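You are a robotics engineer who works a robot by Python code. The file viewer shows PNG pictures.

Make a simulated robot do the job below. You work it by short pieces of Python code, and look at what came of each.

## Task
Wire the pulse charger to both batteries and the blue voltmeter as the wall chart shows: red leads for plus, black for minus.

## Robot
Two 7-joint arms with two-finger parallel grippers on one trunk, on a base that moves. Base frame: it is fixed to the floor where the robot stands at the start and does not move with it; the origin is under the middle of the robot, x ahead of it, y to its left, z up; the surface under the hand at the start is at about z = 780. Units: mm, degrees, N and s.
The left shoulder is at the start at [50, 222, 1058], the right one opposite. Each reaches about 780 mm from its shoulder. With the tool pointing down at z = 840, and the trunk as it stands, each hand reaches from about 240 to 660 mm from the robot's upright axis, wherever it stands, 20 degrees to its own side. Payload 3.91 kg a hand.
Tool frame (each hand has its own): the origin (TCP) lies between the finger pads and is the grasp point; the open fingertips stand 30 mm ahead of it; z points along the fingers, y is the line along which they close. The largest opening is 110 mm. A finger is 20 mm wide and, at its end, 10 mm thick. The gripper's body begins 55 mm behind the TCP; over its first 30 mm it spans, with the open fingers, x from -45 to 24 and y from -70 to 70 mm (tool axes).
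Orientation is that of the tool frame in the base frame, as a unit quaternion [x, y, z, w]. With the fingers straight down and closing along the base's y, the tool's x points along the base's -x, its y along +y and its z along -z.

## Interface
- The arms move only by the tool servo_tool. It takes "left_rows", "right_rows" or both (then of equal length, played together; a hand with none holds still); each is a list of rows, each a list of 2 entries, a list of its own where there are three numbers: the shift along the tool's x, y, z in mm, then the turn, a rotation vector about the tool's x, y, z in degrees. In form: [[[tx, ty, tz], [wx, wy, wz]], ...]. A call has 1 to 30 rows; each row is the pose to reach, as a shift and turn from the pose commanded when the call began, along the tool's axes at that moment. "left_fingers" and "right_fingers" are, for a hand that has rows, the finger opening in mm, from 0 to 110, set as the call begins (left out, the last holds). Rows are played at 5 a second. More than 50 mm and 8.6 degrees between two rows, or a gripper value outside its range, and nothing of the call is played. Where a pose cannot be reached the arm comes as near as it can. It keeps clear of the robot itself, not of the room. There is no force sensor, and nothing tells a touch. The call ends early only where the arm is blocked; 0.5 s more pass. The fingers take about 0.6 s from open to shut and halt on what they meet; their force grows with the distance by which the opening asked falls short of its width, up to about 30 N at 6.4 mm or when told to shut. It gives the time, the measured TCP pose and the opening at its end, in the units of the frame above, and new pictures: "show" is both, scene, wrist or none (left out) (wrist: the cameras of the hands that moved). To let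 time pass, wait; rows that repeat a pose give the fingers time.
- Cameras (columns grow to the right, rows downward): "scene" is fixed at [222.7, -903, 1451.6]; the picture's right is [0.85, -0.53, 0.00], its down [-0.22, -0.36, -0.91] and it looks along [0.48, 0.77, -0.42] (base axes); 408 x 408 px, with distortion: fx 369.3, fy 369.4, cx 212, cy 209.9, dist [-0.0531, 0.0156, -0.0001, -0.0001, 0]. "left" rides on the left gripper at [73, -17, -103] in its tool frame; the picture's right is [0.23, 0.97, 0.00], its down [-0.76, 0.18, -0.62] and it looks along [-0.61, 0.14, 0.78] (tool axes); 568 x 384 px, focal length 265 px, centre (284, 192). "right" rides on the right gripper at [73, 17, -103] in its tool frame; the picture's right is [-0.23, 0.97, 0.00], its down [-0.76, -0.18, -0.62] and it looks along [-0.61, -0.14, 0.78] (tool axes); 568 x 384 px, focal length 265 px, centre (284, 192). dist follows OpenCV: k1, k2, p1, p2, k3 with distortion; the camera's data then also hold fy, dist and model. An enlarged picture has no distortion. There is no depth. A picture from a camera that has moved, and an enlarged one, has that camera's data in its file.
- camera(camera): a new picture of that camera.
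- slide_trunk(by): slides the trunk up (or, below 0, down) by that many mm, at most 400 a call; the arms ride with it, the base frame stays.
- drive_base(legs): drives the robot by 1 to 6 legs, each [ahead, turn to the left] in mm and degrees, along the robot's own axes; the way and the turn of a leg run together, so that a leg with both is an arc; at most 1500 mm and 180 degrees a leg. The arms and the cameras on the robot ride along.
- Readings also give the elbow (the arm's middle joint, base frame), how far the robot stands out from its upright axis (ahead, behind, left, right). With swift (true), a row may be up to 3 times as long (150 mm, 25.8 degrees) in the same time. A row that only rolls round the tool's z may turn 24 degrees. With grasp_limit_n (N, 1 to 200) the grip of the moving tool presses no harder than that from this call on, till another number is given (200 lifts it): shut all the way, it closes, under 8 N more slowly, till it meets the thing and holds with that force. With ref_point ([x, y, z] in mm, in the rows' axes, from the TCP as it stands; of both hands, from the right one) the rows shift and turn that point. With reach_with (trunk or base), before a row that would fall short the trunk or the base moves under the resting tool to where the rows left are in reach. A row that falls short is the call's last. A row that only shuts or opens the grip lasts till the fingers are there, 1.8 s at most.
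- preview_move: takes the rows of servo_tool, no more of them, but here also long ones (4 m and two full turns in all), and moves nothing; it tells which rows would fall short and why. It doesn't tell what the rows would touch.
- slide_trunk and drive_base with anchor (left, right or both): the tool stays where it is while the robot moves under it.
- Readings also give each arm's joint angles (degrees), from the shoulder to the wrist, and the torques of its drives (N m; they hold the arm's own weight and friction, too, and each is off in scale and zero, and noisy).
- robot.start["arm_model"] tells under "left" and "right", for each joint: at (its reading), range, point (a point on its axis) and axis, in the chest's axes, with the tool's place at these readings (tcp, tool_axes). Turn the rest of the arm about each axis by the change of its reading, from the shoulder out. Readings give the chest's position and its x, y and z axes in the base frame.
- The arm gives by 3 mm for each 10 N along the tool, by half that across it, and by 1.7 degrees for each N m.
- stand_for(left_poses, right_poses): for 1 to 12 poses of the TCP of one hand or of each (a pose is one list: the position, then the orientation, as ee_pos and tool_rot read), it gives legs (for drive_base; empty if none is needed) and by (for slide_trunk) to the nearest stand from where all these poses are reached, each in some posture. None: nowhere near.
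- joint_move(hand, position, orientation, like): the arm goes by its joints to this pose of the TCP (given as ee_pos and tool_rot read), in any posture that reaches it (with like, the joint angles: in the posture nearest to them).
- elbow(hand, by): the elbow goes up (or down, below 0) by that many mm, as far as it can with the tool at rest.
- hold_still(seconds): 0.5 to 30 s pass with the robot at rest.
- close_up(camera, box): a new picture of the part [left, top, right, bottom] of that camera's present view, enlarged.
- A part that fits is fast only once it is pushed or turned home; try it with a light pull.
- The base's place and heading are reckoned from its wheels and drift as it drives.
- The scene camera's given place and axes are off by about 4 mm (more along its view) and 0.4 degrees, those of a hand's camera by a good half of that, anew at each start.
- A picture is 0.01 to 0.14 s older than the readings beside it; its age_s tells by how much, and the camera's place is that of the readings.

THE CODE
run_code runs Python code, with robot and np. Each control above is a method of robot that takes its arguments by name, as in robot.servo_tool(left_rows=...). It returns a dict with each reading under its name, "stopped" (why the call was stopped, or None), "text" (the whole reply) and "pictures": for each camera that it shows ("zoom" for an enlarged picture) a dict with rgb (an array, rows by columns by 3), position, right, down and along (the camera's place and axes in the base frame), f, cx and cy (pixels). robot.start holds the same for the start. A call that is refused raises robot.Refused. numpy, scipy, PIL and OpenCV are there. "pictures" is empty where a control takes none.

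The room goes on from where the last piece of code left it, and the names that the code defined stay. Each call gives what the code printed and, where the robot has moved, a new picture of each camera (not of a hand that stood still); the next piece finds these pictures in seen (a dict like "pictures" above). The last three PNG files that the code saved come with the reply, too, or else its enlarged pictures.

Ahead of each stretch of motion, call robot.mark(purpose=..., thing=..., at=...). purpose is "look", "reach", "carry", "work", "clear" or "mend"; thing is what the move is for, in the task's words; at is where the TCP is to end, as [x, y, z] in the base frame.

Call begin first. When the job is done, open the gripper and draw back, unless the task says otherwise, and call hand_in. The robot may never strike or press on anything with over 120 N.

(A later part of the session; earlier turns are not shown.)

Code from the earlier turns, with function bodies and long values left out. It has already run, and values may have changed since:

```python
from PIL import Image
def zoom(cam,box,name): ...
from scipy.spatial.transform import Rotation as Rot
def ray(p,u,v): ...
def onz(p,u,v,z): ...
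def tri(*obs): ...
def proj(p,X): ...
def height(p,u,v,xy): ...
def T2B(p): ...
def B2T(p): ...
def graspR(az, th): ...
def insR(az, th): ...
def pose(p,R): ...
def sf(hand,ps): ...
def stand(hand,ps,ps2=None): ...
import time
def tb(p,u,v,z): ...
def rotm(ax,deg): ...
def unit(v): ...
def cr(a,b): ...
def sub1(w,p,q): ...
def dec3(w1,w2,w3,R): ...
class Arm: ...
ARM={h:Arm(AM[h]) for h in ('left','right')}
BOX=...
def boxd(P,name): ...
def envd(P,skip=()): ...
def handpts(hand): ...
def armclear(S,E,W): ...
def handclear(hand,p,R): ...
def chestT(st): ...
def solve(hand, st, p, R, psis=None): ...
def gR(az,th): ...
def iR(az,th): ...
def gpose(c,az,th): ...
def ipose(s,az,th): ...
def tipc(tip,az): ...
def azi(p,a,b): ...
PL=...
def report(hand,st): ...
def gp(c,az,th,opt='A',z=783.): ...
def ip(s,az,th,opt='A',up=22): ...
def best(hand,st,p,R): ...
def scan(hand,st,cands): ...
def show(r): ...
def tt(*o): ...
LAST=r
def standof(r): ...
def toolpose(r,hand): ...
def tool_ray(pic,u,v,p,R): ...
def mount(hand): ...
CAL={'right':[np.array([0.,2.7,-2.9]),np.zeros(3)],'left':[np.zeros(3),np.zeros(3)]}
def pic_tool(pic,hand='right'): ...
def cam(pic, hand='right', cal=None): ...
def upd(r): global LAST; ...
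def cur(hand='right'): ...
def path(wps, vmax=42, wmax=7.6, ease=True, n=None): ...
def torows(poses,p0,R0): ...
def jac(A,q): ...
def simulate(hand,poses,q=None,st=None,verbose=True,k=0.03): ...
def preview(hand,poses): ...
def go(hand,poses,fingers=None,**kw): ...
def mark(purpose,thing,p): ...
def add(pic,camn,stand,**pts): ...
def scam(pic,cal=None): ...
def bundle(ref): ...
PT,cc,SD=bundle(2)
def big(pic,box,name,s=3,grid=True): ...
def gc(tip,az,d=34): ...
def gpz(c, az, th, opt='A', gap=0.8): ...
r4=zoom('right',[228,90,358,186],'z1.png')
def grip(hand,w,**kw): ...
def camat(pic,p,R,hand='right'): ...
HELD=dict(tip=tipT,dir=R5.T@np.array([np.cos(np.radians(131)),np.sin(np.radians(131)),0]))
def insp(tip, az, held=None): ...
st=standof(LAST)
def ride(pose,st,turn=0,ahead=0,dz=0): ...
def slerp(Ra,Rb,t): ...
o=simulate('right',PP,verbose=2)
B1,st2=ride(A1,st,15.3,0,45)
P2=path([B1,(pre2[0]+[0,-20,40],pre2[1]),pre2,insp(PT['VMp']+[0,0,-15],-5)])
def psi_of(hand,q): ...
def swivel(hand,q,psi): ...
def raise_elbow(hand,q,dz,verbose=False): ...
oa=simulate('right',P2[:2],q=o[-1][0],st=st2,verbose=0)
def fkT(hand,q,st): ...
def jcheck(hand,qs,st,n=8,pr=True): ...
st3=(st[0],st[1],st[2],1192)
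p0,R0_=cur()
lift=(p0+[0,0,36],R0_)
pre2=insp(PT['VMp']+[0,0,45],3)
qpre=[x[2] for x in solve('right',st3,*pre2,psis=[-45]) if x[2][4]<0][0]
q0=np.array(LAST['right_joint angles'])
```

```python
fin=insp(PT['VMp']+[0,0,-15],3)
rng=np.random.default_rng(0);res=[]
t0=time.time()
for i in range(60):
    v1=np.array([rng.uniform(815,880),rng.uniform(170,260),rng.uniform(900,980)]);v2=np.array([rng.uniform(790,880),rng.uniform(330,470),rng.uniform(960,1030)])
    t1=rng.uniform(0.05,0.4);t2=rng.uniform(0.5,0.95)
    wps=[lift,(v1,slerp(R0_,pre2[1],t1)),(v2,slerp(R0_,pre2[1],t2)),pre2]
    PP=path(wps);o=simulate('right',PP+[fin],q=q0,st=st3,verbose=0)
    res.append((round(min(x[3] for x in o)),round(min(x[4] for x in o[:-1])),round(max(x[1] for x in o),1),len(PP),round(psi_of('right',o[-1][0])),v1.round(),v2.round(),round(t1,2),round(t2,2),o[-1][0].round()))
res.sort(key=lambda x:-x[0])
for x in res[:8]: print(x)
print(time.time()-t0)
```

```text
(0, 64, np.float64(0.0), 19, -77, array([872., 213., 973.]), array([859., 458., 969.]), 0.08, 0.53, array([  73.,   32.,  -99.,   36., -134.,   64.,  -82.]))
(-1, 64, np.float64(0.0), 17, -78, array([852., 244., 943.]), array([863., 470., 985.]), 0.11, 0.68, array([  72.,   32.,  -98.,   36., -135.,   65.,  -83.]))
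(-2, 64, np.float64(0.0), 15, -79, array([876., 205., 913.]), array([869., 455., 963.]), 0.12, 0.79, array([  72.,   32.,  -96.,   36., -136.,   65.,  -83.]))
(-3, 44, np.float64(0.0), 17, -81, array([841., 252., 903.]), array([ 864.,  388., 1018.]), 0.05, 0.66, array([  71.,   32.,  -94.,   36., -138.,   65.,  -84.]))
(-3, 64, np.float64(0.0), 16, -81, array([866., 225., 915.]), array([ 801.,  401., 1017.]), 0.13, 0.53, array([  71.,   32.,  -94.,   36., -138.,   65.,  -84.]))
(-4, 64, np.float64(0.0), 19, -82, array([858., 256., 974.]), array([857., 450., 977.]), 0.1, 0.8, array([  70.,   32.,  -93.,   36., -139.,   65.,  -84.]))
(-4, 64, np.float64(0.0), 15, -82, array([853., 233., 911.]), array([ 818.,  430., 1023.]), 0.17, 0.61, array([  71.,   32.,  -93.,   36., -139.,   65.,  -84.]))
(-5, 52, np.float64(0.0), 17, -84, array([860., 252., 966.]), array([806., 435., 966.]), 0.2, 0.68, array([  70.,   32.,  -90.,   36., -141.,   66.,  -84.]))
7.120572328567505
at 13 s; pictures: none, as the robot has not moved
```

```python
pre2=insp(PT['VMp']+[0,0,60],3)
qpre=[x[2] for x in solve('right',st3,*pre2,psis=[-42]) if x[2][4]<0][0];print(qpre)
for v,t in[((865,300,1030),0.5),((860,370,1010),0.65)]:
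    PP=path([lift,(np.array([860,185,935.]),slerp(R0_,pre2[1],0.12)),(np.array(v,float),slerp(R0_,pre2[1],t))])
    o=simulate('right',PP,q=q0,st=st3,verbose=4)
    JP,w=jcheck('right',[o[-1][0],qpre],st3,n=6)
o=simulate('right',path([pre2,fin]),q=qpre,st=st3)
```

```text
[  96.95   31.18 -142.54   49.2  -102.56   59.72  -76.06]
0 [846. 159. 871.] [  33.   87.  -82.   45.  -13.   77. -129.] err 0 0 arm 84 hand 97 lim 38 [ 694.   -6. 1163.]
4 [863. 221. 982.] [  47.   95.  -60.   65.  -59.   76. -104.] err 0 0 arm 117 hand 112 lim 39 [ 690.  -28. 1205.]
8 [ 865.  300. 1030.] [ 58.  82. -47.  72. -97.  88. -94.] err 0 0 arm 91 hand 116 lim 27 [ 699.   25. 1174.]
[836. 344. 962.] [ 64.  74. -63.  68. -98.  83. -91.] arm 69 hand 73 pin [-0.6  0.3 -0.7]
[807. 382. 912.] [ 71.  65. -79.  64. -99.  79. -88.] arm 42 hand 50 pin [-0.6  0.2 -0.8]
[787. 415. 882.] [  77.   57.  -95.   61. -100.   74.  -85.] arm 14 hand 39 pin [-0.6  0.1 -0.8]
[782. 446. 874.] [  84.   48. -111.   57. -101.   69.  -82.] arm 18 hand 35 pin [-0.4  0.  -0.9]
[792. 480. 893.] [  90.   40. -127.   53. -102.   64.  -79.] arm 39 hand 49 pin [-0.2 -0.  -1. ]
[812. 520. 943.] [  97.   31. -143.   49. -103.   60.  -76.] arm 75 hand 79 pin [ 0.  0. -1.]
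0 [846. 159. 872.] [  33.   87.  -82.   45.  -13.   77. -128.] err 0 0 arm 85 hand 97 lim 38 [ 694.   -7. 1164.]
4 [860. 224. 968.] [  46.   95.  -62.   66.  -58.   74. -105.] err 0 0 arm 116 hand 107 lim 41 [ 690.  -26. 1203.]
8 [ 860.  325. 1007.] [  59.   78.  -51.   73. -103.   85.  -93.] err 0 0 arm 80 hand 101 lim 30 [ 699.   43. 1164.]
10 [ 860.  370. 1010.] [  65.   69.  -54.   70. -117.   88.  -94.] err 0 0 arm 61 hand 100 lim 27 [ 696.   88. 1152.]
[827. 408. 961.] [  70.   63.  -68.   66. -114.   83.  -91.] arm 53 hand 68 pin [-0.5  0.2 -0.9]
[799. 437. 924.] [  75.   57.  -83.   63. -112.   79.  -88.] arm 27 hand 54 pin [-0.5  0.1 -0.9]
[782. 459. 901.] [  81.   50.  -98.   60. -110.   74.  -85.] arm 23 hand 62 pin [-0.4  0.  -0.9]
[780. 478. 895.] [  86.   44. -113.   56. -107.   69.  -82.] arm 30 hand 53 pin [-0.3  0.  -1. ]
[791. 498. 907.] [  92.   38. -128.   53. -105.   64.  -79.] arm 48 hand 62 pin [-0.2 -0.  -1. ]
[812. 520. 943.] [  97.   31. -143.   49. -103.   60.  -76.] arm 75 hand 79 pin [ 0.  0. -1.]
0 [812. 520. 921.] [  92.   31. -139.   46. -106.   59.  -76.] err 0 0 arm 59 hand 57 lim 8 [ 608.  266. 1188.]
1 [812. 520. 884.] [  85.   29. -135.   40. -107.   57.  -76.] err 0 0 arm 38 hand 21 lim 12 [ 600.  271. 1156.]
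2 [812. 520. 868.] [  82.   28. -132.   36. -109.   56.  -77.] err 0 0 arm 27 hand 4 lim 15 [ 594.  273. 1140.]
at 13 s; pictures: none, as the robot has not moved
```

```python
PL.update(RC2=(PT['RC2'][:2],145,57),RB2=(PT['RB2'][:2],131,57),RB1=(np.array([800,67.]),131,57))
for s_ in [(175,61,75,1200),(175,61,90,1200),(175,61,90,1160)]:
    print(s_)
    for th,opt in[(46,'A'),(52,'A'),(65,'B'),(75,'B')]:
        s='   %d%s '%(th,opt)
        for n in['RC2','RB2','RB1']:
            tip,az,_=PL[n];s+=n+str(scan('right',s_,[(d,gpz(gc(tip,az),az+d,th,opt)) for d in(0,-10,-20)]))+' '
        for n in['DRVp','METp','INp']:
            s+=n+str(scan('right',s_,[(a,ip(PT[n],a,th,opt,19)) for a in(-20,0,20,40,60,80)]))+' '
        print(s)
```

```text
(175, 61, 75, 1200)
   46A RC2(-999,) RB2(48, -20, 0) RB1(48, -10, -30) DRVp(61, 80, -60) METp(49, 20, -75) INp(39, 0, -60) 
   52A RC2(39, -20, -30) RB2(53, -10, -15) RB1(53, 0, -30) DRVp(60, 80, -60) METp(43, 0, -60) INp(39, 20, -180) 
   65B RC2(44, -20, -45) RB2(60, -10, -105) RB1(60, 0, -15) DRVp(40, 80, -45) METp(27, 0, -60) INp(28, 0, -180) 
   75B RC2(36, -20, -60) RB2(63, -20, -30) RB1(63, -10, -15) DRVp(21, 80, -60) METp(25, 0, -165) INp(27, 0, -180) 
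(175, 61, 90, 1200)
   46A RC2(-999,) RB2(-999,) RB1(37, -20, -120) DRVp(61, 80, -45) METp(47, 40, -180) INp(35, 20, -180) 
   52A RC2(34, -20, 0) RB2(38, -20, -105) RB1(41, -20, -120) DRVp(60, 80, -15) METp(47, 40, -180) INp(44, 20, -180) 
   65B RC2(37, 0, -15) RB2(39, -20, -120) RB1(40, -10, -120) DRVp(40, 80, -15) METp(30, 0, -180) INp(24, 0, -180) 
   75B RC2(36, -20, -15) RB2(34, 0, -75) RB1(40, 0, -120) DRVp(24, 80, 0) METp(27, 0, -180) INp(27, 0, -180) 
(175, 61, 90, 1160)
   46A RC2(6, -20, -15) RB2(35, -20, -90) RB1(32, -10, -90) DRVp(61, 80, -45) METp(37, 40, -180) INp(30, -20, -60) 
   52A RC2(18, -20, 0) RB2(33, -20, -75) RB1(33, 0, -90) DRVp(60, 80, -45) METp(37, 20, -180) INp(33, 20, -180) 
   65B RC2(44, -20, 0) RB2(39, 0, -75) RB1(33, 0, -60) DRVp(40, 80, -15) METp(24, 0, -180) INp(19, 20, -180) 
   75B RC2(36, -20, 0) RB2(40, 0, -60) RB1(35, -10, -45) DRVp(24, 80, 0) METp(27, 0, -180) INp(25, 0, -180)
at 13 s; pictures: none, as the robot has not moved
```

```python
pre2=insp(PT['VMp']+[0,0,70],5)
mark('carry','red lead',insp(PT['VMp']+[0,0,-15],5)[0])
r=upd(robot.slide_trunk(by=42));print(cur()[0],standof(LAST),r['right_opening'])
p0,R0_=cur()
PP=path([(p0,R0_),(np.array([865,215,965.]),slerp(R0_,pre2[1],0.14)),(np.array([852,440,990.]),slerp(R0_,pre2[1],0.68)),pre2])
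o=simulate('right',PP,verbose=2)
if min(x[3] for x in o)>25 and max(x[1] for x in o)<2:
    r=go('right',PP)
```

```text
[838.23 151.95 850.7 ] (np.float64(174.8519410175191), np.float64(60.124609956373305), np.float64(74.74727993152472), np.float64(1197.7)) 11.3
0 [845. 161. 877.] [  33.   87.  -81.   45.  -13.   77. -128.] err 0 0 arm 88 hand 98 lim 38 [ 694.   -7. 1169.]
2 [863. 197. 951.] [  44.   92.  -70.   52.  -37.   79. -114.] err 0 0 arm 114 hand 115 lim 36 [ 693.  -18. 1196.]
4 [865. 243. 972.] [  51.   89.  -62.   59.  -58.   78. -105.] err 0 0 arm 109 hand 114 lim 37 [ 695.   -6. 1191.]
6 [863. 302. 981.] [ 58.  81. -58.  62. -81.  80. -97.] err 0 0 arm 92 hand 109 lim 35 [ 699.   30. 1174.]
8 [859. 366. 987.] [  67.   70.  -60.   61. -100.   82.  -94.] err 0 0 arm 69 hand 103 lim 33 [ 696.   85. 1161.]
10 [854. 423. 990.] [  73.   60.  -65.   57. -114.   82.  -95.] err 0 0 arm 61 hand 101 lim 33 [ 684.  139. 1158.]
12 [846. 464. 987.] [  76.   52.  -72.   54. -125.   80.  -94.] err 0 0 arm 52 hand 106 lim 35 [ 669.  177. 1157.]
14 [828. 499. 970.] [  76.   46.  -80.   53. -135.   77.  -91.] err 0 0 arm 34 hand 108 lim 29 [ 651.  207. 1149.]
16 [812. 519. 953.] [  76.   41.  -87.   52. -142.   76.  -88.] err 0 0 arm 25 hand 89 lim 22 [ 636.  227. 1142.]
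t 18.2 stop None at [811.8 520.8 955.9] err [-0.2  2.   2.9] 0.4 open 11.2 q [74.1, 40.8, -81.6, 52.4, -144.9, 77.0, -89.5] elb [ 637.  227. 1135.] chest z 1198.1
at 18 s; pictures: scene, right, left
```

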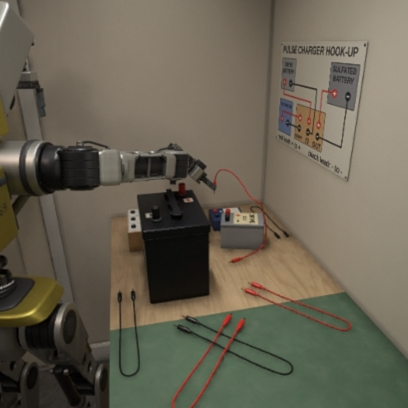

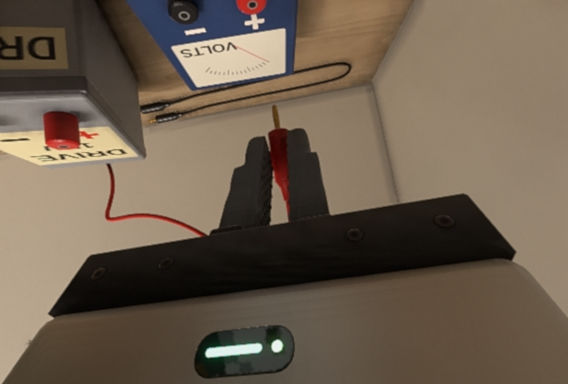

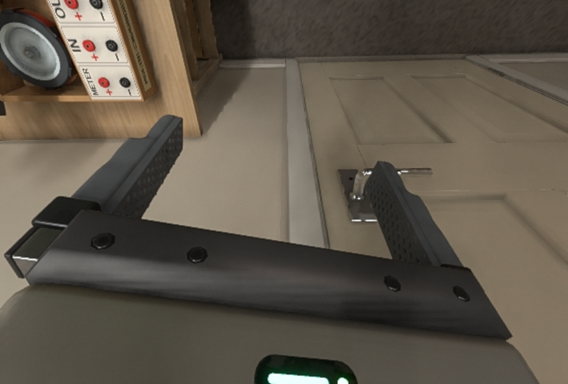

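```python
r6=zoom('right',[228,90,358,186],'z1.png')
r6b=zoom('right',[160,0,300,90],'z2.png')
s6=zoom('scene',[160,140,280,270],'z3.png')
```

```text
z1.png (384, 568, 3) {'position': array([819.6, 272.1, 975.5]), 'right': array([0.39, 0.91, 0.17]), 'down': array([ 0.04, -0.2 ,  0.98]), 'along': array([ 0.92, -0.38, -0.11]), 'f': 1061.6, 'cx': 248.0, 'cy': 408.0, 'age_s': 0.048}
z2.png (384, 568, 3) {'position': array([819.6, 272.1, 975.5]), 'right': array([0.39, 0.91, 0.17]), 'down': array([ 0.04, -0.2 ,  0.98]), 'along': array([ 0.92, -0.38, -0.11]), 'f': 1076.7, 'cx': 503.1, 'cy': 779.0, 'age_s': 0.048}
z3.png (408, 408, 3) {'position': array([ 222.7, -903. , 1451.6]), 'right': array([ 0.85, -0.53,  0.  ]), 'down': array([-0.22, -0.36, -0.91]), 'along': array([ 0.48,  0.77, -0.42]), 'f': 1154.8, 'cx': 178.6, 'cy': 219.3, 'age_s': 0.033}
at 19 s; pictures: z1.png, z2.png, z3.png
```

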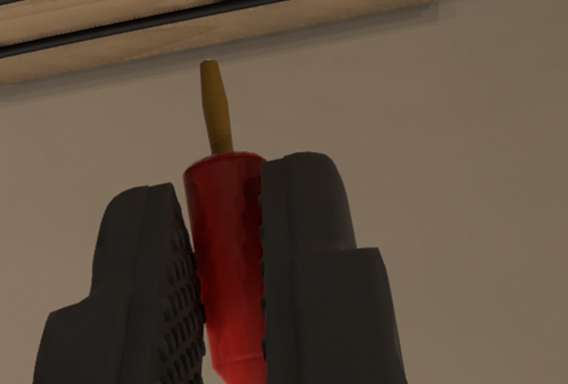

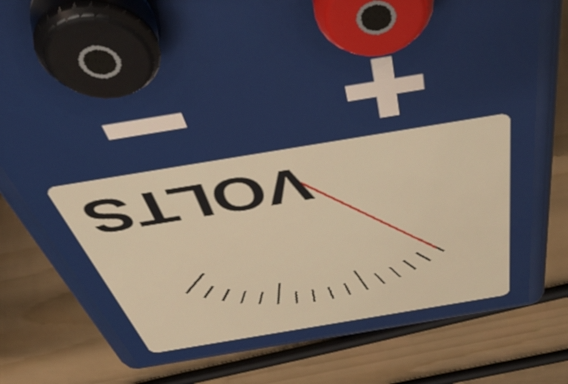

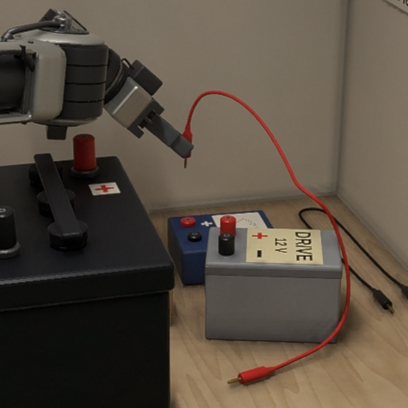

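```python
add(r6b,'right',2,VMp=(376,17),VMm=(99,62));add(r4,'right',2,RC1=(156,81))
PT,cc,SD=bundle(2)
CAL['right']=[cc[0,:3],cc[0,3:]];CAL['left']=[cc[1,:3],cc[1,3:]];CAL['scene']=[cc[2,:3],cc[2,3:]]
def scamS(pic):
    o=scam(pic);d=SD['scene'];Q=rotm([0,0,1],-d[2])
    o['position']=Q@(o['position']-[170+d[0],60+d[1],0])+[170,60,0]
    for k in('right','down','along'): o[k]=Q@o[k]
    return o
p,R=pic_tool(r6);X,e=tri((cam(r6),208,61),(scamS(s6),185,168));print('tip',X,e,R.T@(X-p),HELD['tip'])
for dz in(60,90):
    q1,dz_,ps=raise_elbow('right',LAST['right_joint angles'],dz);print(q1.round(),dz_,ps)
    simulate('right',path([cur(),insp(PT['VMp']+[0,0,-15],5)]),q=q1)
```

```text
cost 36.87721945126265 flat z 787.2352693975083 0.9726317009517998
cal [[ 0.27  1.94 -3.29 -0.16  0.04 -0.  ]
 [ 2.78 -1.25  0.81  0.01 -0.11  0.02]
 [-0.45 -0.54  1.71  0.36 -0.02 -0.42]]
stands [0, 1, 'scene'] [[-2.63 -0.24  0.41]
 [-0.33  0.17  0.1 ]
 [ 0.45  0.54  0.58]]
  big left 1 DRVp [0.56 3.03]
  big right 1 RC2 [ 4.07 -2.02]
  big right 1 RC1 [ 2.61 -2.08]
BA1 [447.9 143.3 787.2] [1.2 1.2 1.1]
BA2 [485.5 142.6 787.1] [1.2 1.1 1.1]
BB1 [580.4 -37.4 786.6] [1.4 1.  1.1]
BB2 [607.2  -9.  787. ] [1.2 0.8 0.9]
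BIGm [ 568.5  118.1 1055. ] [  9.1 113.4  50. ]
BIGp [ 664.8  267.7 1058.8] [0.8 0.6 0.9]
DRVm [831.1 330.8 903.2] [0.9 0.9 1.1]
DRVp [846.1 375.5 902.9] [1.  0.9 1. ]
INm [511.9 464.  868.4] [0.8 1.1 1.2]
INp [551.9 462.5 869.3] [0.9 1.1 1.3]
METm [513.9 525.7 868.4] [0.9 1.3 1.3]
METp [553.9 524.2 868.8] [1.  1.3 1.4]
OUTm [509.6 402.4 868.5] [0.8 1.  1.2]
OUTp [549.5 400.7 869.1] [0.9 1.  1.5]
RA1 [739.6 -32.5 787.4] [1.3 1.1 1.1]
RA2 [768.3 -59.3 787.5] [1.4 1.2 1.1]
RB2 [828.2  91.7 787.1] [1.1 1.6 1.2]
RC1 [803.1 182.7 787.6] [0.6 0.6 1.1]
RC2 [824.6 213.4 787.5] [0.5 0.7 1.2]
VMm [833.7 476.2 838.2] [1.  0.6 0.9]
VMp [836.2 520.  838.6] [1.2 0.6 1. ]
tip [833.06 522.31 909.01] [0.15 0.15] [18.31  0.54 48.53] [17.45  0.9  49.79]
[  92.   38. -124.   52. -118.   66.  -79.] 61.34062591617776 -59.71782910554708
0 [812. 520. 939.] [  89.   37. -122.   50. -119.   65.  -79.] err 0 0 arm 53 hand 75 lim 25 [ 626.  246. 1185.]
1 [812. 519. 911.] [  85.   35. -121.   46. -120.   62.  -78.] err 0 0 arm 37 hand 47 lim 26 [ 620.  251. 1167.]
2 [813. 518. 883.] [  81.   33. -120.   41. -120.   60.  -78.] err 0 0 arm 24 hand 19 lim 27 [ 611.  257. 1147.]
3 [813. 517. 871.] [  79.   32. -119.   38. -121.   59.  -78.] err 0 0 arm 17 hand 7 lim 28 [ 606.  259. 1136.]
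[  99.   32. -143.   52. -104.   58.  -76.] 87.17365897580648 -42.158673266330155
0 [812. 520. 939.] [  95.   33. -139.   50. -107.   59.  -76.] err 0 0 arm 70 hand 75 lim 8 [ 614.  259. 1206.]
1 [812. 519. 911.] [  90.   32. -136.   46. -109.   58.  -76.] err 0 0 arm 50 hand 47 lim 11 [ 611.  262. 1183.]
2 [813. 518. 883.] [  84.   30. -133.   41. -111.   56.  -76.] err 0 0 arm 34 hand 19 lim 14 [ 605.  266. 1159.]
3 [813. 517. 871.] [  82.   30. -130.   38. -112.   56.  -77.] err 0 0 arm 27 hand 7 lim 17 [ 601.  266. 1146.]
at 19 s; pictures: none, as the robot has not moved
```

```python
HELD['tip']=np.array([18.1,0.55,48.8])
mark('carry','red lead',insp(PT['VMp']+[0,0,-15],5)[0])
r=upd(robot.elbow(hand='right',by=86));print(r['right_joint angles'],B2T(r['right_elbow']),r['stopped'],cur()[0])
tg=insp(PT['VMp']+[0,0,6],5)
PP=path([cur(),tg],vmax=25)
o=simulate('right',PP,verbose=0);print([round(x[3]) for x in o])
if min(x[3] for x in o)>22:
    r=go('right',PP)
    r7=zoom('right',[228,70,324,134],'z1.png')
    s7=zoom('scene',[180,175,248,243],'z2.png')
```

```text
[97.5, 34.0, -138.4, 52.4, -107.8, 60.2, -76.4] [ 620.84  257.74 1217.  ] None [812.03 520.36 954.2 ]
[67, 52, 39, 33]
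t 22.8 stop None at [813.9 516.  893.8] err [-0.1 -1.4  2.2] 0.4 open 11.2 q [84.9, 32.8, -127.9, 43.7, -115.1, 58.9, -76.7] elb [ 615.  258. 1163.] chest z 1197.3
z1.png (384, 568, 3) {'position': array([820.5, 268.3, 912.1]), 'right': array([0.39, 0.91, 0.16]), 'down': array([ 0.03, -0.19,  0.98]), 'along': array([ 0.92, -0.38, -0.1 ]), 'f': 1570.2, 'cx': 331.3, 'cy': 724.5, 'age_s': 0.027}
z2.png (408, 408, 3) {'position': array([ 222.7, -903. , 1451.6]), 'right': array([ 0.85, -0.53,  0.  ]), 'down': array([-0.22, -0.36, -0.91]), 'along': array([ 0.48,  0.77, -0.42]), 'f': 2215.0, 'cx': 191.9, 'cy': 209.3, 'age_s': 0.049}
at 23 s; pictures: scene, right, z1.png, z2.png
```

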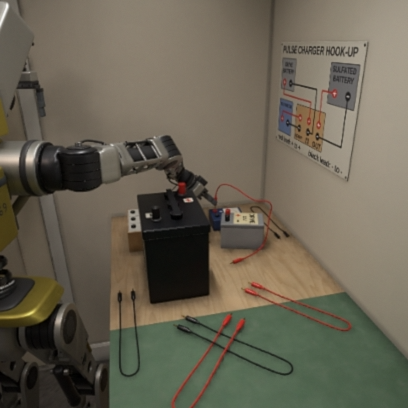

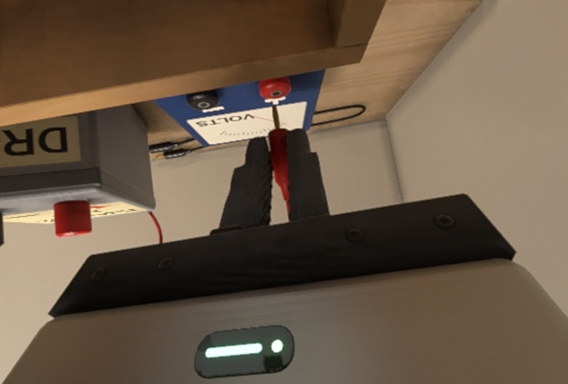

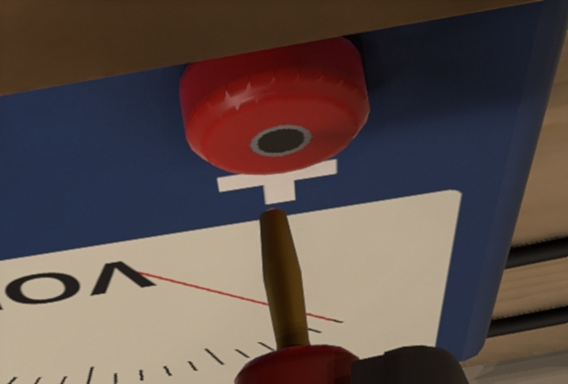

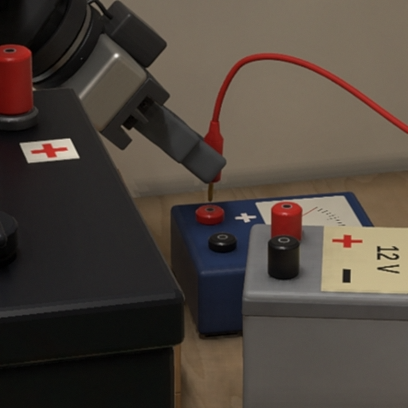

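```python
def crop(pic,c,half,name,s=10):
    u,v=int(c[0]),int(c[1]);im=Image.fromarray(pic['rgb']).crop((u-half,v-half,u+half,v+half)).resize((2*half*s,2*half*s),Image.BICUBIC)
    from PIL import ImageDraw
    d=ImageDraw.Draw(im)
    for k in range(u-half,u+half):
        if k%5==0: x=(k-u+half+.5)*s;d.line([x,0,x,8],fill='yellow');d.text((x-8,10),str(k),fill='yellow')
    for k in range(v-half,v+half):
        if k%5==0: y=(k-v+half+.5)*s;d.line([0,y,8,y],fill='yellow');d.text((10,y-5),str(k),fill='yellow')
    im.save(name)
crop(s7,(210,198),24,'z1.png',12)
a,e1=tri((cam(r7),273,212),(scamS(s7),210.5,198));b,e2=tri((cam(r7),281,141),(scamS(s7),209.5,208))
print(a,e1,b,e2,b-a)
p,R=pic_tool(r7);print(R.T@(a-p))
```

```text
[836.24 518.33 846.94] [0.88 0.88] [836.19 520.17 839.31] [0.41 0.41] [-0.06  1.83 -7.63]
[17.4   0.76 48.72]
at 23 s; pictures: z1.png
```

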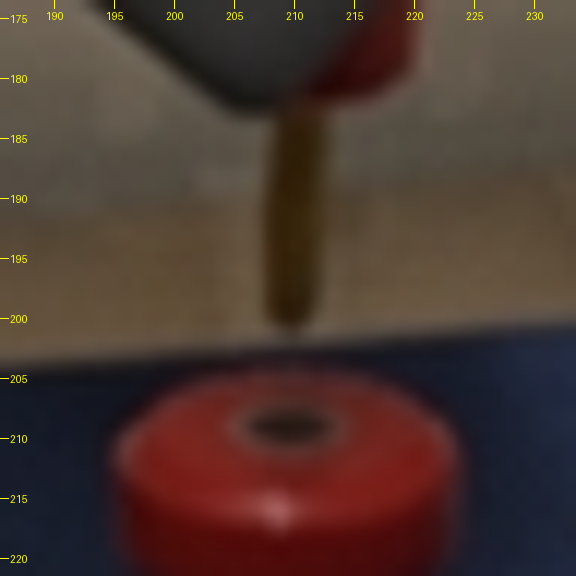

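```python
a,e1=tri((cam(r7),273,212),(scamS(s7),209.6,200.3));b,e2=tri((cam(r7),281,141),(scamS(s7),209.6,209))
d=b-a;print(d,e1,e2)
def rel(hand,ds,fingers=None,**kw):
    p0,R0=cur(hand);a={hand+'_rows':[[[float(x) for x in R0.T@np.array(d,float)],[0,0,0]] for d in ds]}
    if fingers is not None: a[hand+'_fingers']=fingers
    r=upd(robot.servo_tool(**a,**kw));p,R=cur(hand)
    print('t',r['clock'],'stop',r['stopped'],'moved',(p-p0).round(1),'at',p.round(1),'open',r[hand+'_opening'],'tq',r[hand+'_joint torques'])
    return r
print(LAST['right_joint torques'])
mark('work','red lead',cur()[0]+d+[0,0,-15])
r=rel('right',[[d[0],d[1],-2],[d[0],d[1],d[2]+1],[d[0],d[1],d[2]-4]])
r8=zoom('right',[228,70,324,134],'z1.png')
s8=zoom('scene',[180,175,248,243],'z2.png');crop(s8,(210,198),24,'z3.png',12)
```

```text
[ 0.51  1.98 -7.36] [0.06 0.06] [0.11 0.11]
[11.28, 1.85, 2.97, -2.63, -0.35, 0.12, -0.03]
t 24.3 stop None moved [  0.4   2.2 -11.9] at [814.3 518.2 881.9] open 11.2 tq [10.5, 1.55, 2.68, -1.66, -0.22, 0.26, 0.05]
z1.png (384, 568, 3) {'position': array([822.2, 268.8, 901.2]), 'right': array([0.39, 0.91, 0.16]), 'down': array([ 0.03, -0.19,  0.98]), 'along': array([ 0.92, -0.38, -0.1 ]), 'f': 1570.2, 'cx': 331.3, 'cy': 724.5, 'age_s': 0.02}
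z2.png (408, 408, 3) {'position': array([ 222.7, -903. , 1451.6]), 'right': array([ 0.85, -0.53,  0.  ]), 'down': array([-0.22, -0.36, -0.91]), 'along': array([ 0.48,  0.77, -0.42]), 'f': 2215.0, 'cx': 191.9, 'cy': 209.3, 'age_s': 0.038}
at 24 s; pictures: scene, right, z1.png, z2.png, z3.png
```

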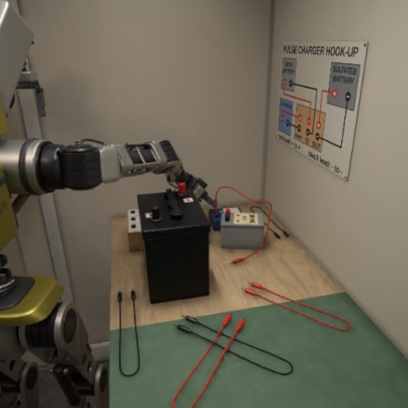

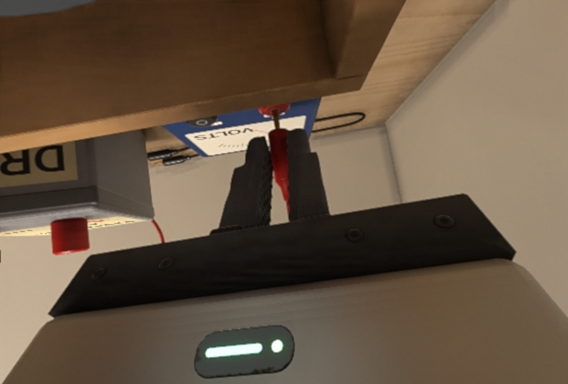

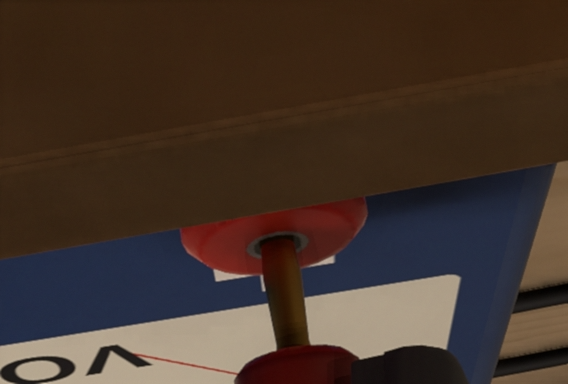

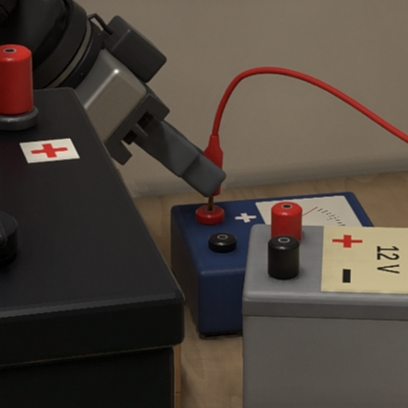

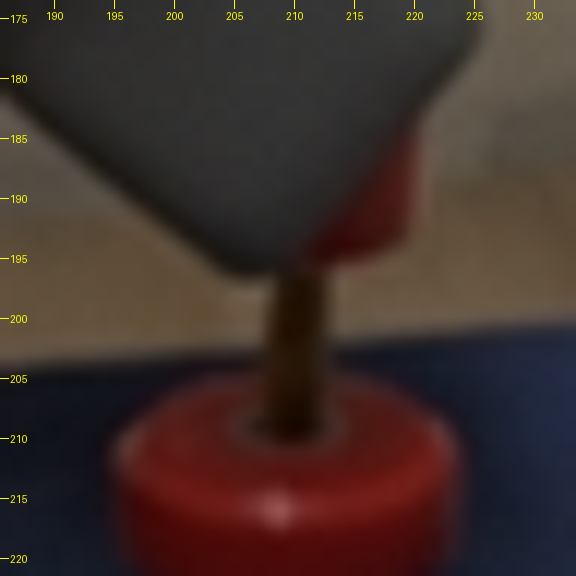

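```python
r=rel('right',[[0,0,-5],[0,0,-10],[0,0,-14.5],[0,0,-14.5]])
r9=zoom('right',[228,90,358,186],'z1.png')
s9=zoom('scene',[180,175,248,243],'z2.png');crop(s9,(210,198),24,'z3.png',12)
```

```text
t 25.2 stop None moved [ 0.9 -0.2 -9.5] at [815.2 518.  872.4] open 11.2 tq [6.24, 1.35, 1.86, -0.75, 0.55, -0.22, 0.07]
z1.png (384, 568, 3) {'position': array([821.3, 270.7, 890.1]), 'right': array([0.39, 0.9 , 0.17]), 'down': array([ 0.02, -0.19,  0.98]), 'along': array([ 0.92, -0.38, -0.09]), 'f': 1061.6, 'cx': 248.0, 'cy': 408.0, 'age_s': 0.021}
z2.png (408, 408, 3) {'position': array([ 222.7, -903. , 1451.6]), 'right': array([ 0.85, -0.53,  0.  ]), 'down': array([-0.22, -0.36, -0.91]), 'along': array([ 0.48,  0.77, -0.42]), 'f': 2215.0, 'cx': 191.9, 'cy': 209.3, 'age_s': 0.039}
at 25 s; pictures: scene, right, z1.png, z2.png, z3.png
```

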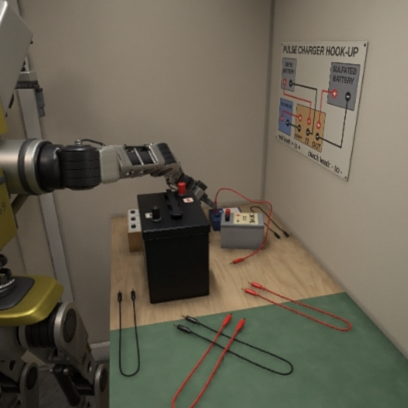

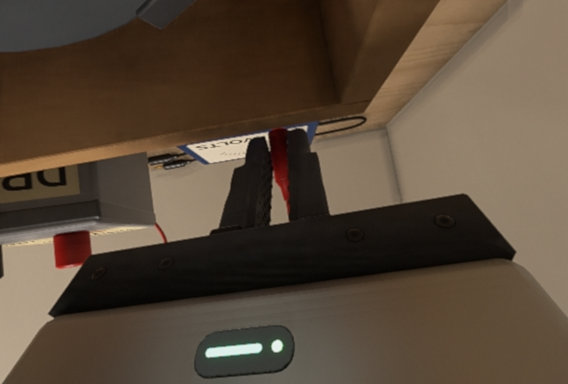

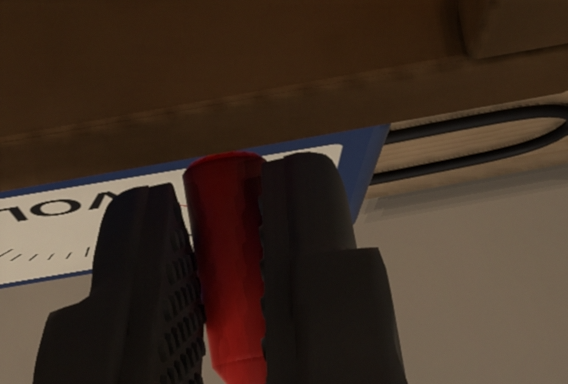

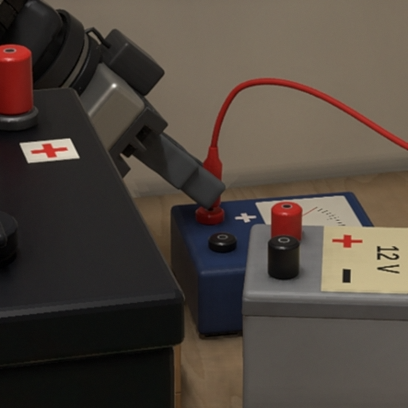

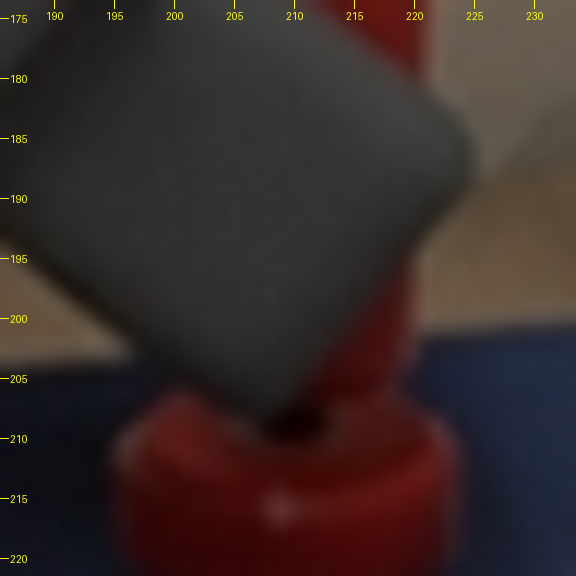

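```python
def ftorque(hand,q,ptT):
    A=ARM[hand];p,R,J,P=jac(A,np.array(q,float));X=J[3:].T;pt=p+R@np.array(ptT)
    return np.array([cr(X[i],pt-P[i])[2]/1000 for i in range(7)])
Jz=ftorque('right',LAST['right_joint angles'],HELD['tip'])
dT=np.array(LAST['right_joint torques'])-np.array([11.28,1.85,2.97,-2.63,-0.35,0.12,-0.03])
print(Jz,dT,-(Jz@dT)/(Jz@Jz),-dT/Jz)
print(LAST['right_joint angles'],B2T(LAST['right_elbow']),LAST['chest position'],pic_tool(r9)[0],pic_tool(r8)[0],pic_tool(r7)[0])
s9b=zoom('scene',[100,120,220,240],'z1.png')
```

```text
[ 0.57  0.06  0.03 -0.22 -0.13  0.03  0.  ] [-5.04 -0.5  -1.11  1.88  0.9  -0.34  0.1 ] 8.813335298204423 [   8.86    8.83   33.41    8.65    6.79   10.04 -256.63]
[79.0, 30.1, -123.4, 36.4, -117.7, 57.2, -77.8] [ 601.52  263.43 1140.  ] [183.4, 0.2, 1200.2] [813.53 517.78 872.81] [814.8  516.57 882.4 ] [813.37 515.71 893.27]
z1.png (408, 408, 3) {'position': array([ 222.7, -903. , 1451.6]), 'right': array([ 0.85, -0.53,  0.  ]), 'down': array([-0.22, -0.36, -0.91]), 'along': array([ 0.48,  0.77, -0.42]), 'f': 1246.2, 'cx': 380.7, 'cy': 305.5, 'age_s': 0.039}
at 25 s; pictures: z1.png
```

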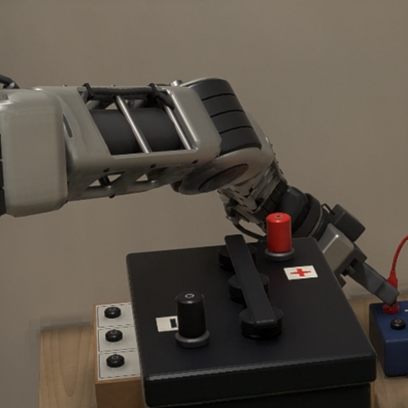

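```python
T0=np.array([11.28,1.85,2.97,-2.63,-0.35,0.12,-0.03])
def force(hand='right'):
    Jz=ftorque(hand,LAST[hand+'_joint angles'],HELD['tip']);dT=np.array(LAST[hand+'_joint torques'])-T0
    return round(-(Jz@dT)/(Jz@Jz),1)
r=rel('right',[[0,0,-3],[0,0,-5],[0,0,-5]]);print(force(),LAST['chest position'])
r9=zoom('right',[228,90,358,186],'z1.png')
s9=zoom('scene',[180,175,248,243],'z2.png');crop(s9,(210,198),24,'z3.png',12)
```

```text
t 25.9 stop None moved [-1.1 -0.4 -3.8] at [814.1 517.6 868.6] open 11.2 tq [5.9, 0.95, 2.44, -0.94, 0.58, -0.75, 0.05]
9.3 [183.1, -0.0, 1200.0]
z1.png (384, 568, 3) {'position': array([822.1, 271.5, 886.1]), 'right': array([0.39, 0.91, 0.16]), 'down': array([ 0.02, -0.18,  0.98]), 'along': array([ 0.92, -0.38, -0.09]), 'f': 1061.6, 'cx': 248.0, 'cy': 408.0, 'age_s': 0.022}
z2.png (408, 408, 3) {'position': array([ 222.7, -903. , 1451.6]), 'right': array([ 0.85, -0.53,  0.  ]), 'down': array([-0.22, -0.36, -0.91]), 'along': array([ 0.48,  0.77, -0.42]), 'f': 2215.0, 'cx': 191.9, 'cy': 209.3, 'age_s': 0.04}
at 26 s; pictures: scene, right, z1.png, z2.png, z3.png
```

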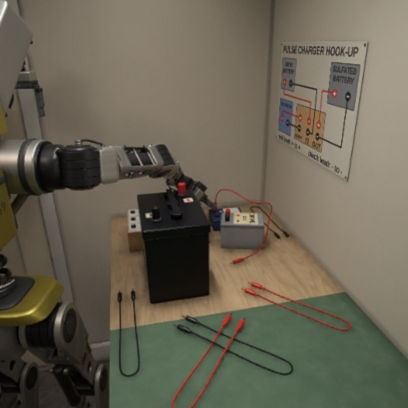

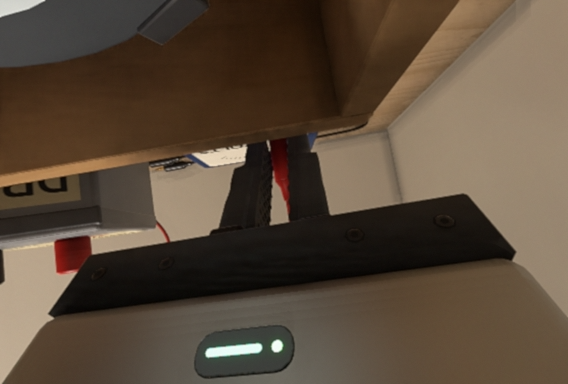

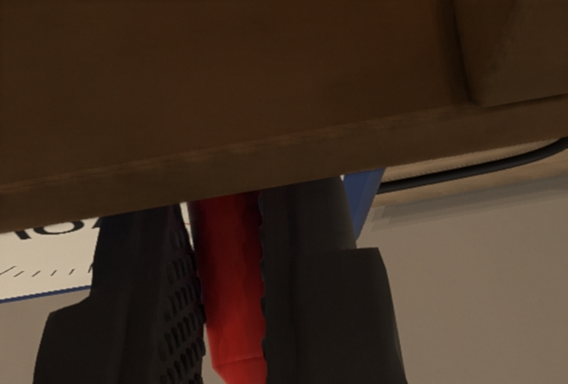

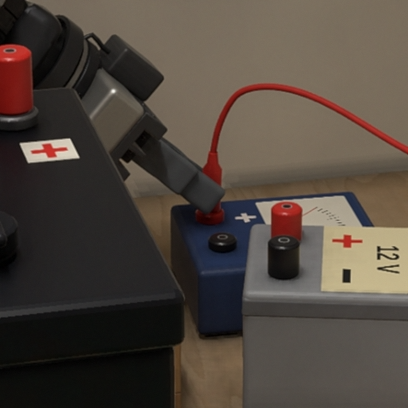

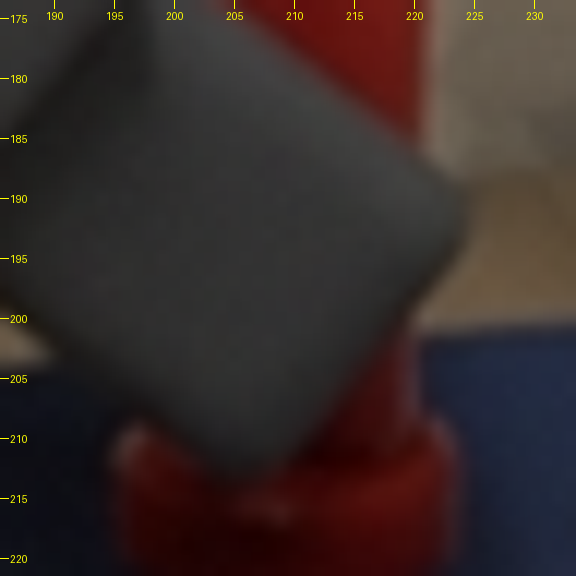

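```python
r=rel('right',[[0,0,-3.5],[0,0,-3.5]]);print(force(),LAST['chest position'])
s10=zoom('scene',[180,175,248,243],'z2.png');crop(s10,(210,198),24,'z3.png',12)
```

```text
t 26.4 stop None moved [-0.1  0.1 -0.1] at [813.9 517.6 868.5] open 11.2 tq [4.68, 0.95, 1.76, 0.12, 0.86, -0.95, 0.16]
11.7 [182.9, -0.3, 1199.6]
z2.png (408, 408, 3) {'position': array([ 222.7, -903. , 1451.6]), 'right': array([ 0.85, -0.53,  0.  ]), 'down': array([-0.22, -0.36, -0.91]), 'along': array([ 0.48,  0.77, -0.42]), 'f': 2215.0, 'cx': 191.9, 'cy': 209.3, 'age_s': 0.041}
at 26 s; pictures: scene, z2.png, z3.png
```

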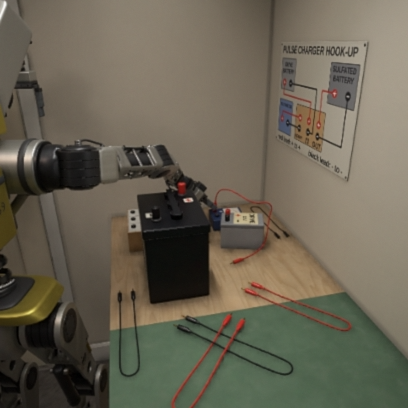

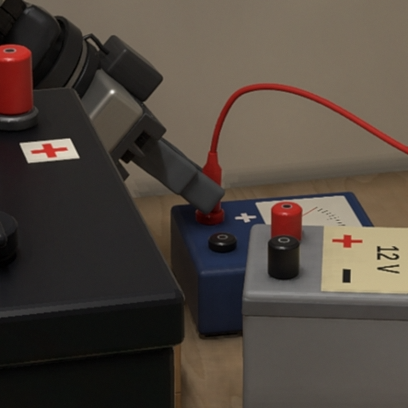

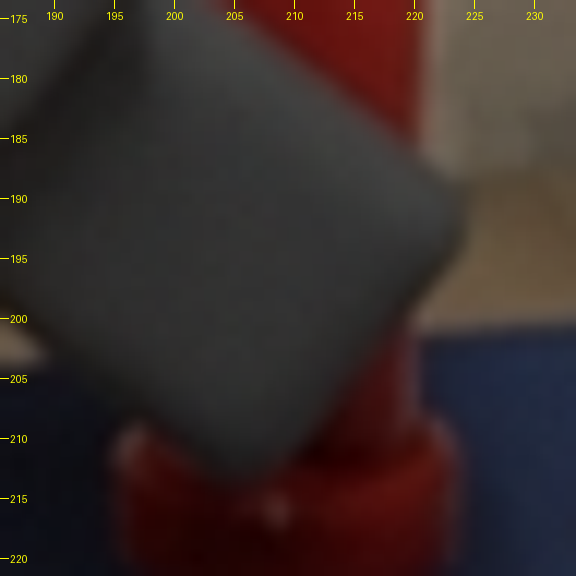

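```python
r=rel('right',[[0,0,6],[0,0,12],[0,0,12]]);print(force(),LAST['chest position'])
s10=zoom('scene',[180,175,248,243],'z2.png');crop(s10,(210,198),24,'z3.png',12)
```

```text
t 27.2 stop None moved [ 0.6 -0.1  0.4] at [814.5 517.5 868.9] open 11.2 tq [12.09, 3.02, 3.09, -2.1, -0.27, 0.24, -0.03]
-1.0 [185.1, -0.8, 1199.1]
z2.png (408, 408, 3) {'position': array([ 222.7, -903. , 1451.6]), 'right': array([ 0.85, -0.53,  0.  ]), 'down': array([-0.22, -0.36, -0.91]), 'along': array([ 0.48,  0.77, -0.42]), 'f': 2215.0, 'cx': 191.9, 'cy': 209.3, 'age_s': 0.043}
at 27 s; pictures: scene, left, z2.png, z3.png
```

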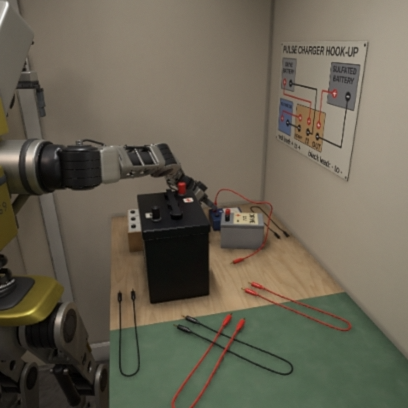

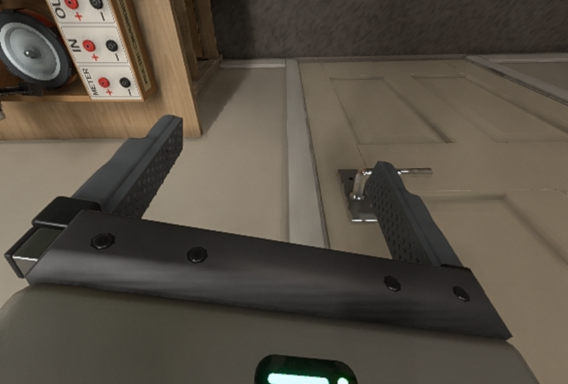

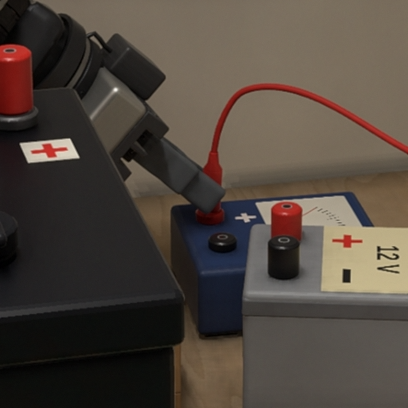

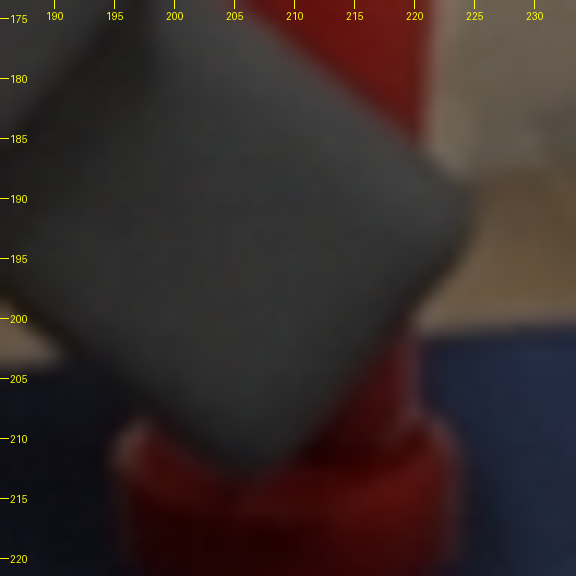

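```python
s11=zoom('scene',[222,225,290,293],'z1.png')
```

```text
z1.png (408, 408, 3) {'position': array([ 222.7, -903. , 1451.6]), 'right': array([ 0.85, -0.53,  0.  ]), 'down': array([-0.22, -0.36, -0.91]), 'along': array([ 0.48,  0.77, -0.42]), 'f': 2201.2, 'cx': -59.5, 'cy': -89.8, 'age_s': 0.043}
at 27 s; pictures: z1.png
```

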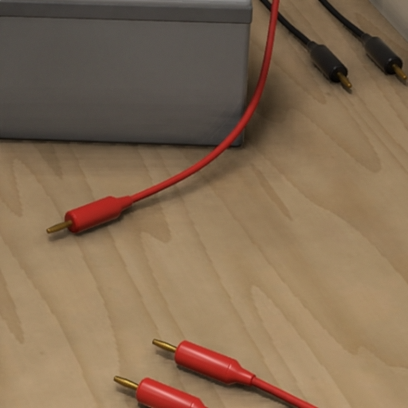

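```python
ZP=786.8
def plugfrom(c,tip,tail,z=None):
    A=onz(c,*tip,z or ZP);B=onz(c,*tail,z or ZP);return A[:2],np.degrees(np.arctan2(*(A-B)[1::-1])),np.linalg.norm(A-B)
cs=scamS(s11)
print(plugfrom(cs,(47,231),(132,198)),plugfrom(cs,(47,231),(132,198),790),plugfrom(cs,(153,342),(253,380)),onz(cs,243,146,780),onz(cs,0,139,780))
tip,az,_=plugfrom(cs,(47,231),(132,198))
st=standof(LAST)
for z in(1198,1156):
  for th,opt in[(52,'A'),(60,'A'),(70,'A'),(65,'B'),(75,'B'),(90,'B'),(90,'A')]:
    t='%d %d%s'%(z,th,opt)
    for d in(0,-15,-30):
        s=solve('right',(st[0],st[1],st[2],z),*gpz(gc(tip,az),az+d,th,opt),psis=[-15,-30,-45,-60,-75])
        t+=' | '+(str((int(s[0][1]),round(s[0][3]),round(s[0][4]),round(s[0][5]))) if s else '-')
    print(t)
```

```text
(array([805.38, 204.14]), np.float64(-159.65718192028362), np.float64(60.30588003438406)) (array([803.9 , 199.39]), np.float64(-159.6571819202837), np.float64(60.0163453731859)) (array([828.15,  91.6 ]), np.float64(131.64981873598782), np.float64(56.73604307626081)) [948.55 274.43 780.  ] [810.11 317.98 780.  ]
1198 52A | - | - | -
1198 60A | - | - | -
1198 70A | (-45, 28, 49, -13) | (-45, 26, 52, -7) | (-45, 29, 57, 3)
1198 65B | - | (-30, 6, 10, -1) | (-45, 24, 39, 5)
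1198 75B | (-60, 42, 51, 2) | (-60, 44, 53, 2) | (-60, 39, 54, 7)
1198 90B | (-60, 30, 50, 12) | (-60, 45, 50, 8) | (-60, 48, 50, 9)
1198 90A | (-60, 48, 50, -1) | (-60, 48, 50, 0) | (-60, 48, 50, 7)
1156 52A | - | - | -
1156 60A | - | - | (-30, 14, 6, 1)
1156 70A | (-60, 33, 31, -13) | (-60, 36, 37, -7) | (-60, 38, 45, 3)
1156 65B | (-45, 23, 16, -3) | (-45, 15, 22, -1) | (-45, 19, 34, 5)
1156 75B | (-60, 35, 46, 2) | (-60, 29, 48, 2) | (-60, 37, 49, 7)
1156 90B | (-75, 33, 31, 12) | (-75, 48, 31, 8) | (-75, 49, 31, 9)
1156 90A | (-75, 49, 31, -1) | (-75, 49, 31, 0) | (-75, 49, 31, 7)
at 27 s; pictures: none, as the robot has not moved
```

```python
BOX['drv']=([812,298,775],[962,388,881],-17.5)
def rotpath(Ra,Rb,t,yaw):
    # interpolate with a chosen extra sense of yaw about the vertical
    Rm=rotm([0,0,1],-yaw)@Rb;return rotm([0,0,1],yaw*t)@slerp(Ra,Rm,t)
tip,az=np.array([805.4,204.1]),200.3
g=gpz(gc(tip,az),az-15,72,'B');print(g[0],handclear('right',*g))
pre=(g[0]+[0,-6,70],g[1])
p0,R0_=cur()
for yaw in(180,-180):
    wps=[(p0,R0_),(p0-R0_[:,2]*35+[0,0,8],R0_),(np.array([790,490,1010.]),rotpath(R0_,g[1],0.12,yaw)),(np.array([805,370,1060.]),rotpath(R0_,g[1],0.45,yaw)),(np.array([835,230,1010.]),rotpath(R0_,g[1],0.85,yaw)),pre]
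    PP=path(wps);print(yaw,len(PP));o=simulate('right',PP+path([pre,g]),verbose=3)
```

```text
[839.7  216.12 812.42] 8.24967309181538
180 26
0 [795. 517. 888.] [  83.   33. -123.   47. -120.   62.  -74.] err 0 0 arm 30 hand 24 lim 24 [ 614.  256. 1158.]
3 [ 790.  493. 1005.] [ 103.   55. -121.   79. -124.   64.  -91.] err 0 0 arm 81 hand 94 lim 26 [ 676.  164. 1230.]
6 [ 793.  454. 1038.] [ 109.   71. -117.   90. -118.   56. -123.] err 0 0 arm 91 hand 52 lim 30 [ 698.   82. 1227.]
9 [ 800.  405. 1056.] [ 112.   84. -112.   92.  -98.   55. -164.] err 0 0 arm 112 hand 43 lim 8 [ 699.   19. 1210.]
12 [ 807.  358. 1060.] [ 111.   90. -107.   86.  -78.   63. -172.] err 0 32 arm 115 hand 70 lim 0 [ 695.  -10. 1200.]
15 [ 817.  308. 1052.] [ 116.   92. -111.   78.  -69.   76. -172.] err 0 64 arm 115 hand 90 lim 0 [ 693.  -20. 1196.]
18 [ 828.  261. 1035.] [ 125.   91. -123.   69.  -67.   88. -172.] err 1 92 arm 114 hand 102 lim 0 [ 694.  -15. 1196.]
21 [ 835.  229. 1008.] [ 108.   87. -113.   61.  -67.   95. -172.] err 1 119 arm 112 hand 109 lim 0 [ 698.    5. 1202.]
24 [839. 212. 902.] [  53.   82.  -70.   59.  -76.   86. -172.] err 2 142 arm 91 hand 68 lim 0 [ 698.   24. 1168.]
27 [840. 215. 828.] [-66. 125. 113.  97. 164. 115.  47.] err 692 120 arm 127 hand 12 lim 0 [ 671.  151. 1282.]
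28 [840. 216. 812.] [ 38.  34.  56.  42. 164. 107.   9.] err 10 3 arm -69 hand 8 lim 0 [ 617.  150. 1017.]
-180 26
0 [795. 517. 888.] [  83.   33. -123.   47. -120.   62.  -74.] err 0 0 arm 30 hand 24 lim 24 [ 614.  256. 1158.]
3 [ 790.  493. 1005.] [  95.   36. -117.   51. -113.   86.  -72.] err 0 0 arm 95 hand 101 lim 29 [ 624.  249. 1214.]
6 [ 793.  454. 1038.] [  97.   36. -113.   44. -108.   99.  -63.] err 0 0 arm 104 hand 110 lim 16 [ 624.  248. 1222.]
9 [ 800.  405. 1056.] [  99.   40. -111.   40. -102.  108.  -51.] err 0 0 arm 105 hand 117 lim 7 [ 637.  231. 1228.]
12 [ 807.  358. 1060.] [ 100.   47. -110.   39.  -94.  114.  -36.] err 0 0 arm 104 hand 107 lim 1 [ 656.  205. 1230.]
15 [ 817.  308. 1052.] [ 102.   57. -110.   45.  -87.  115.  -16.] err 0 0 arm 103 hand 93 lim 0 [ 680.  156. 1228.]
18 [ 828.  261. 1035.] [ 103.   68. -110.   50.  -81.  112.    3.] err 0 0 arm 103 hand 91 lim 3 [ 696.  102. 1221.]
21 [ 835.  229. 1008.] [ 101.   77. -109.   54.  -75.  105.   21.] err 0 0 arm 104 hand 102 lim 10 [ 701.   55. 1209.]
24 [839. 212. 902.] [  85.   80. -112.   55.  -63.   83.   35.] err 0 0 arm 97 hand 67 lim 32 [ 700.   39. 1186.]
27 [840. 215. 828.] [  70.   72. -112.   44.  -52.   73.   30.] err 0 0 arm 66 hand 12 lim 35 [ 697.   74. 1154.]
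28 [840. 216. 812.] [  66.   69. -111.   40.  -49.   72.   28.] err 0 0 arm 54 hand 8 lim 36 [ 694.   83. 1143.]
at 27 s; pictures: none, as the robot has not moved
```

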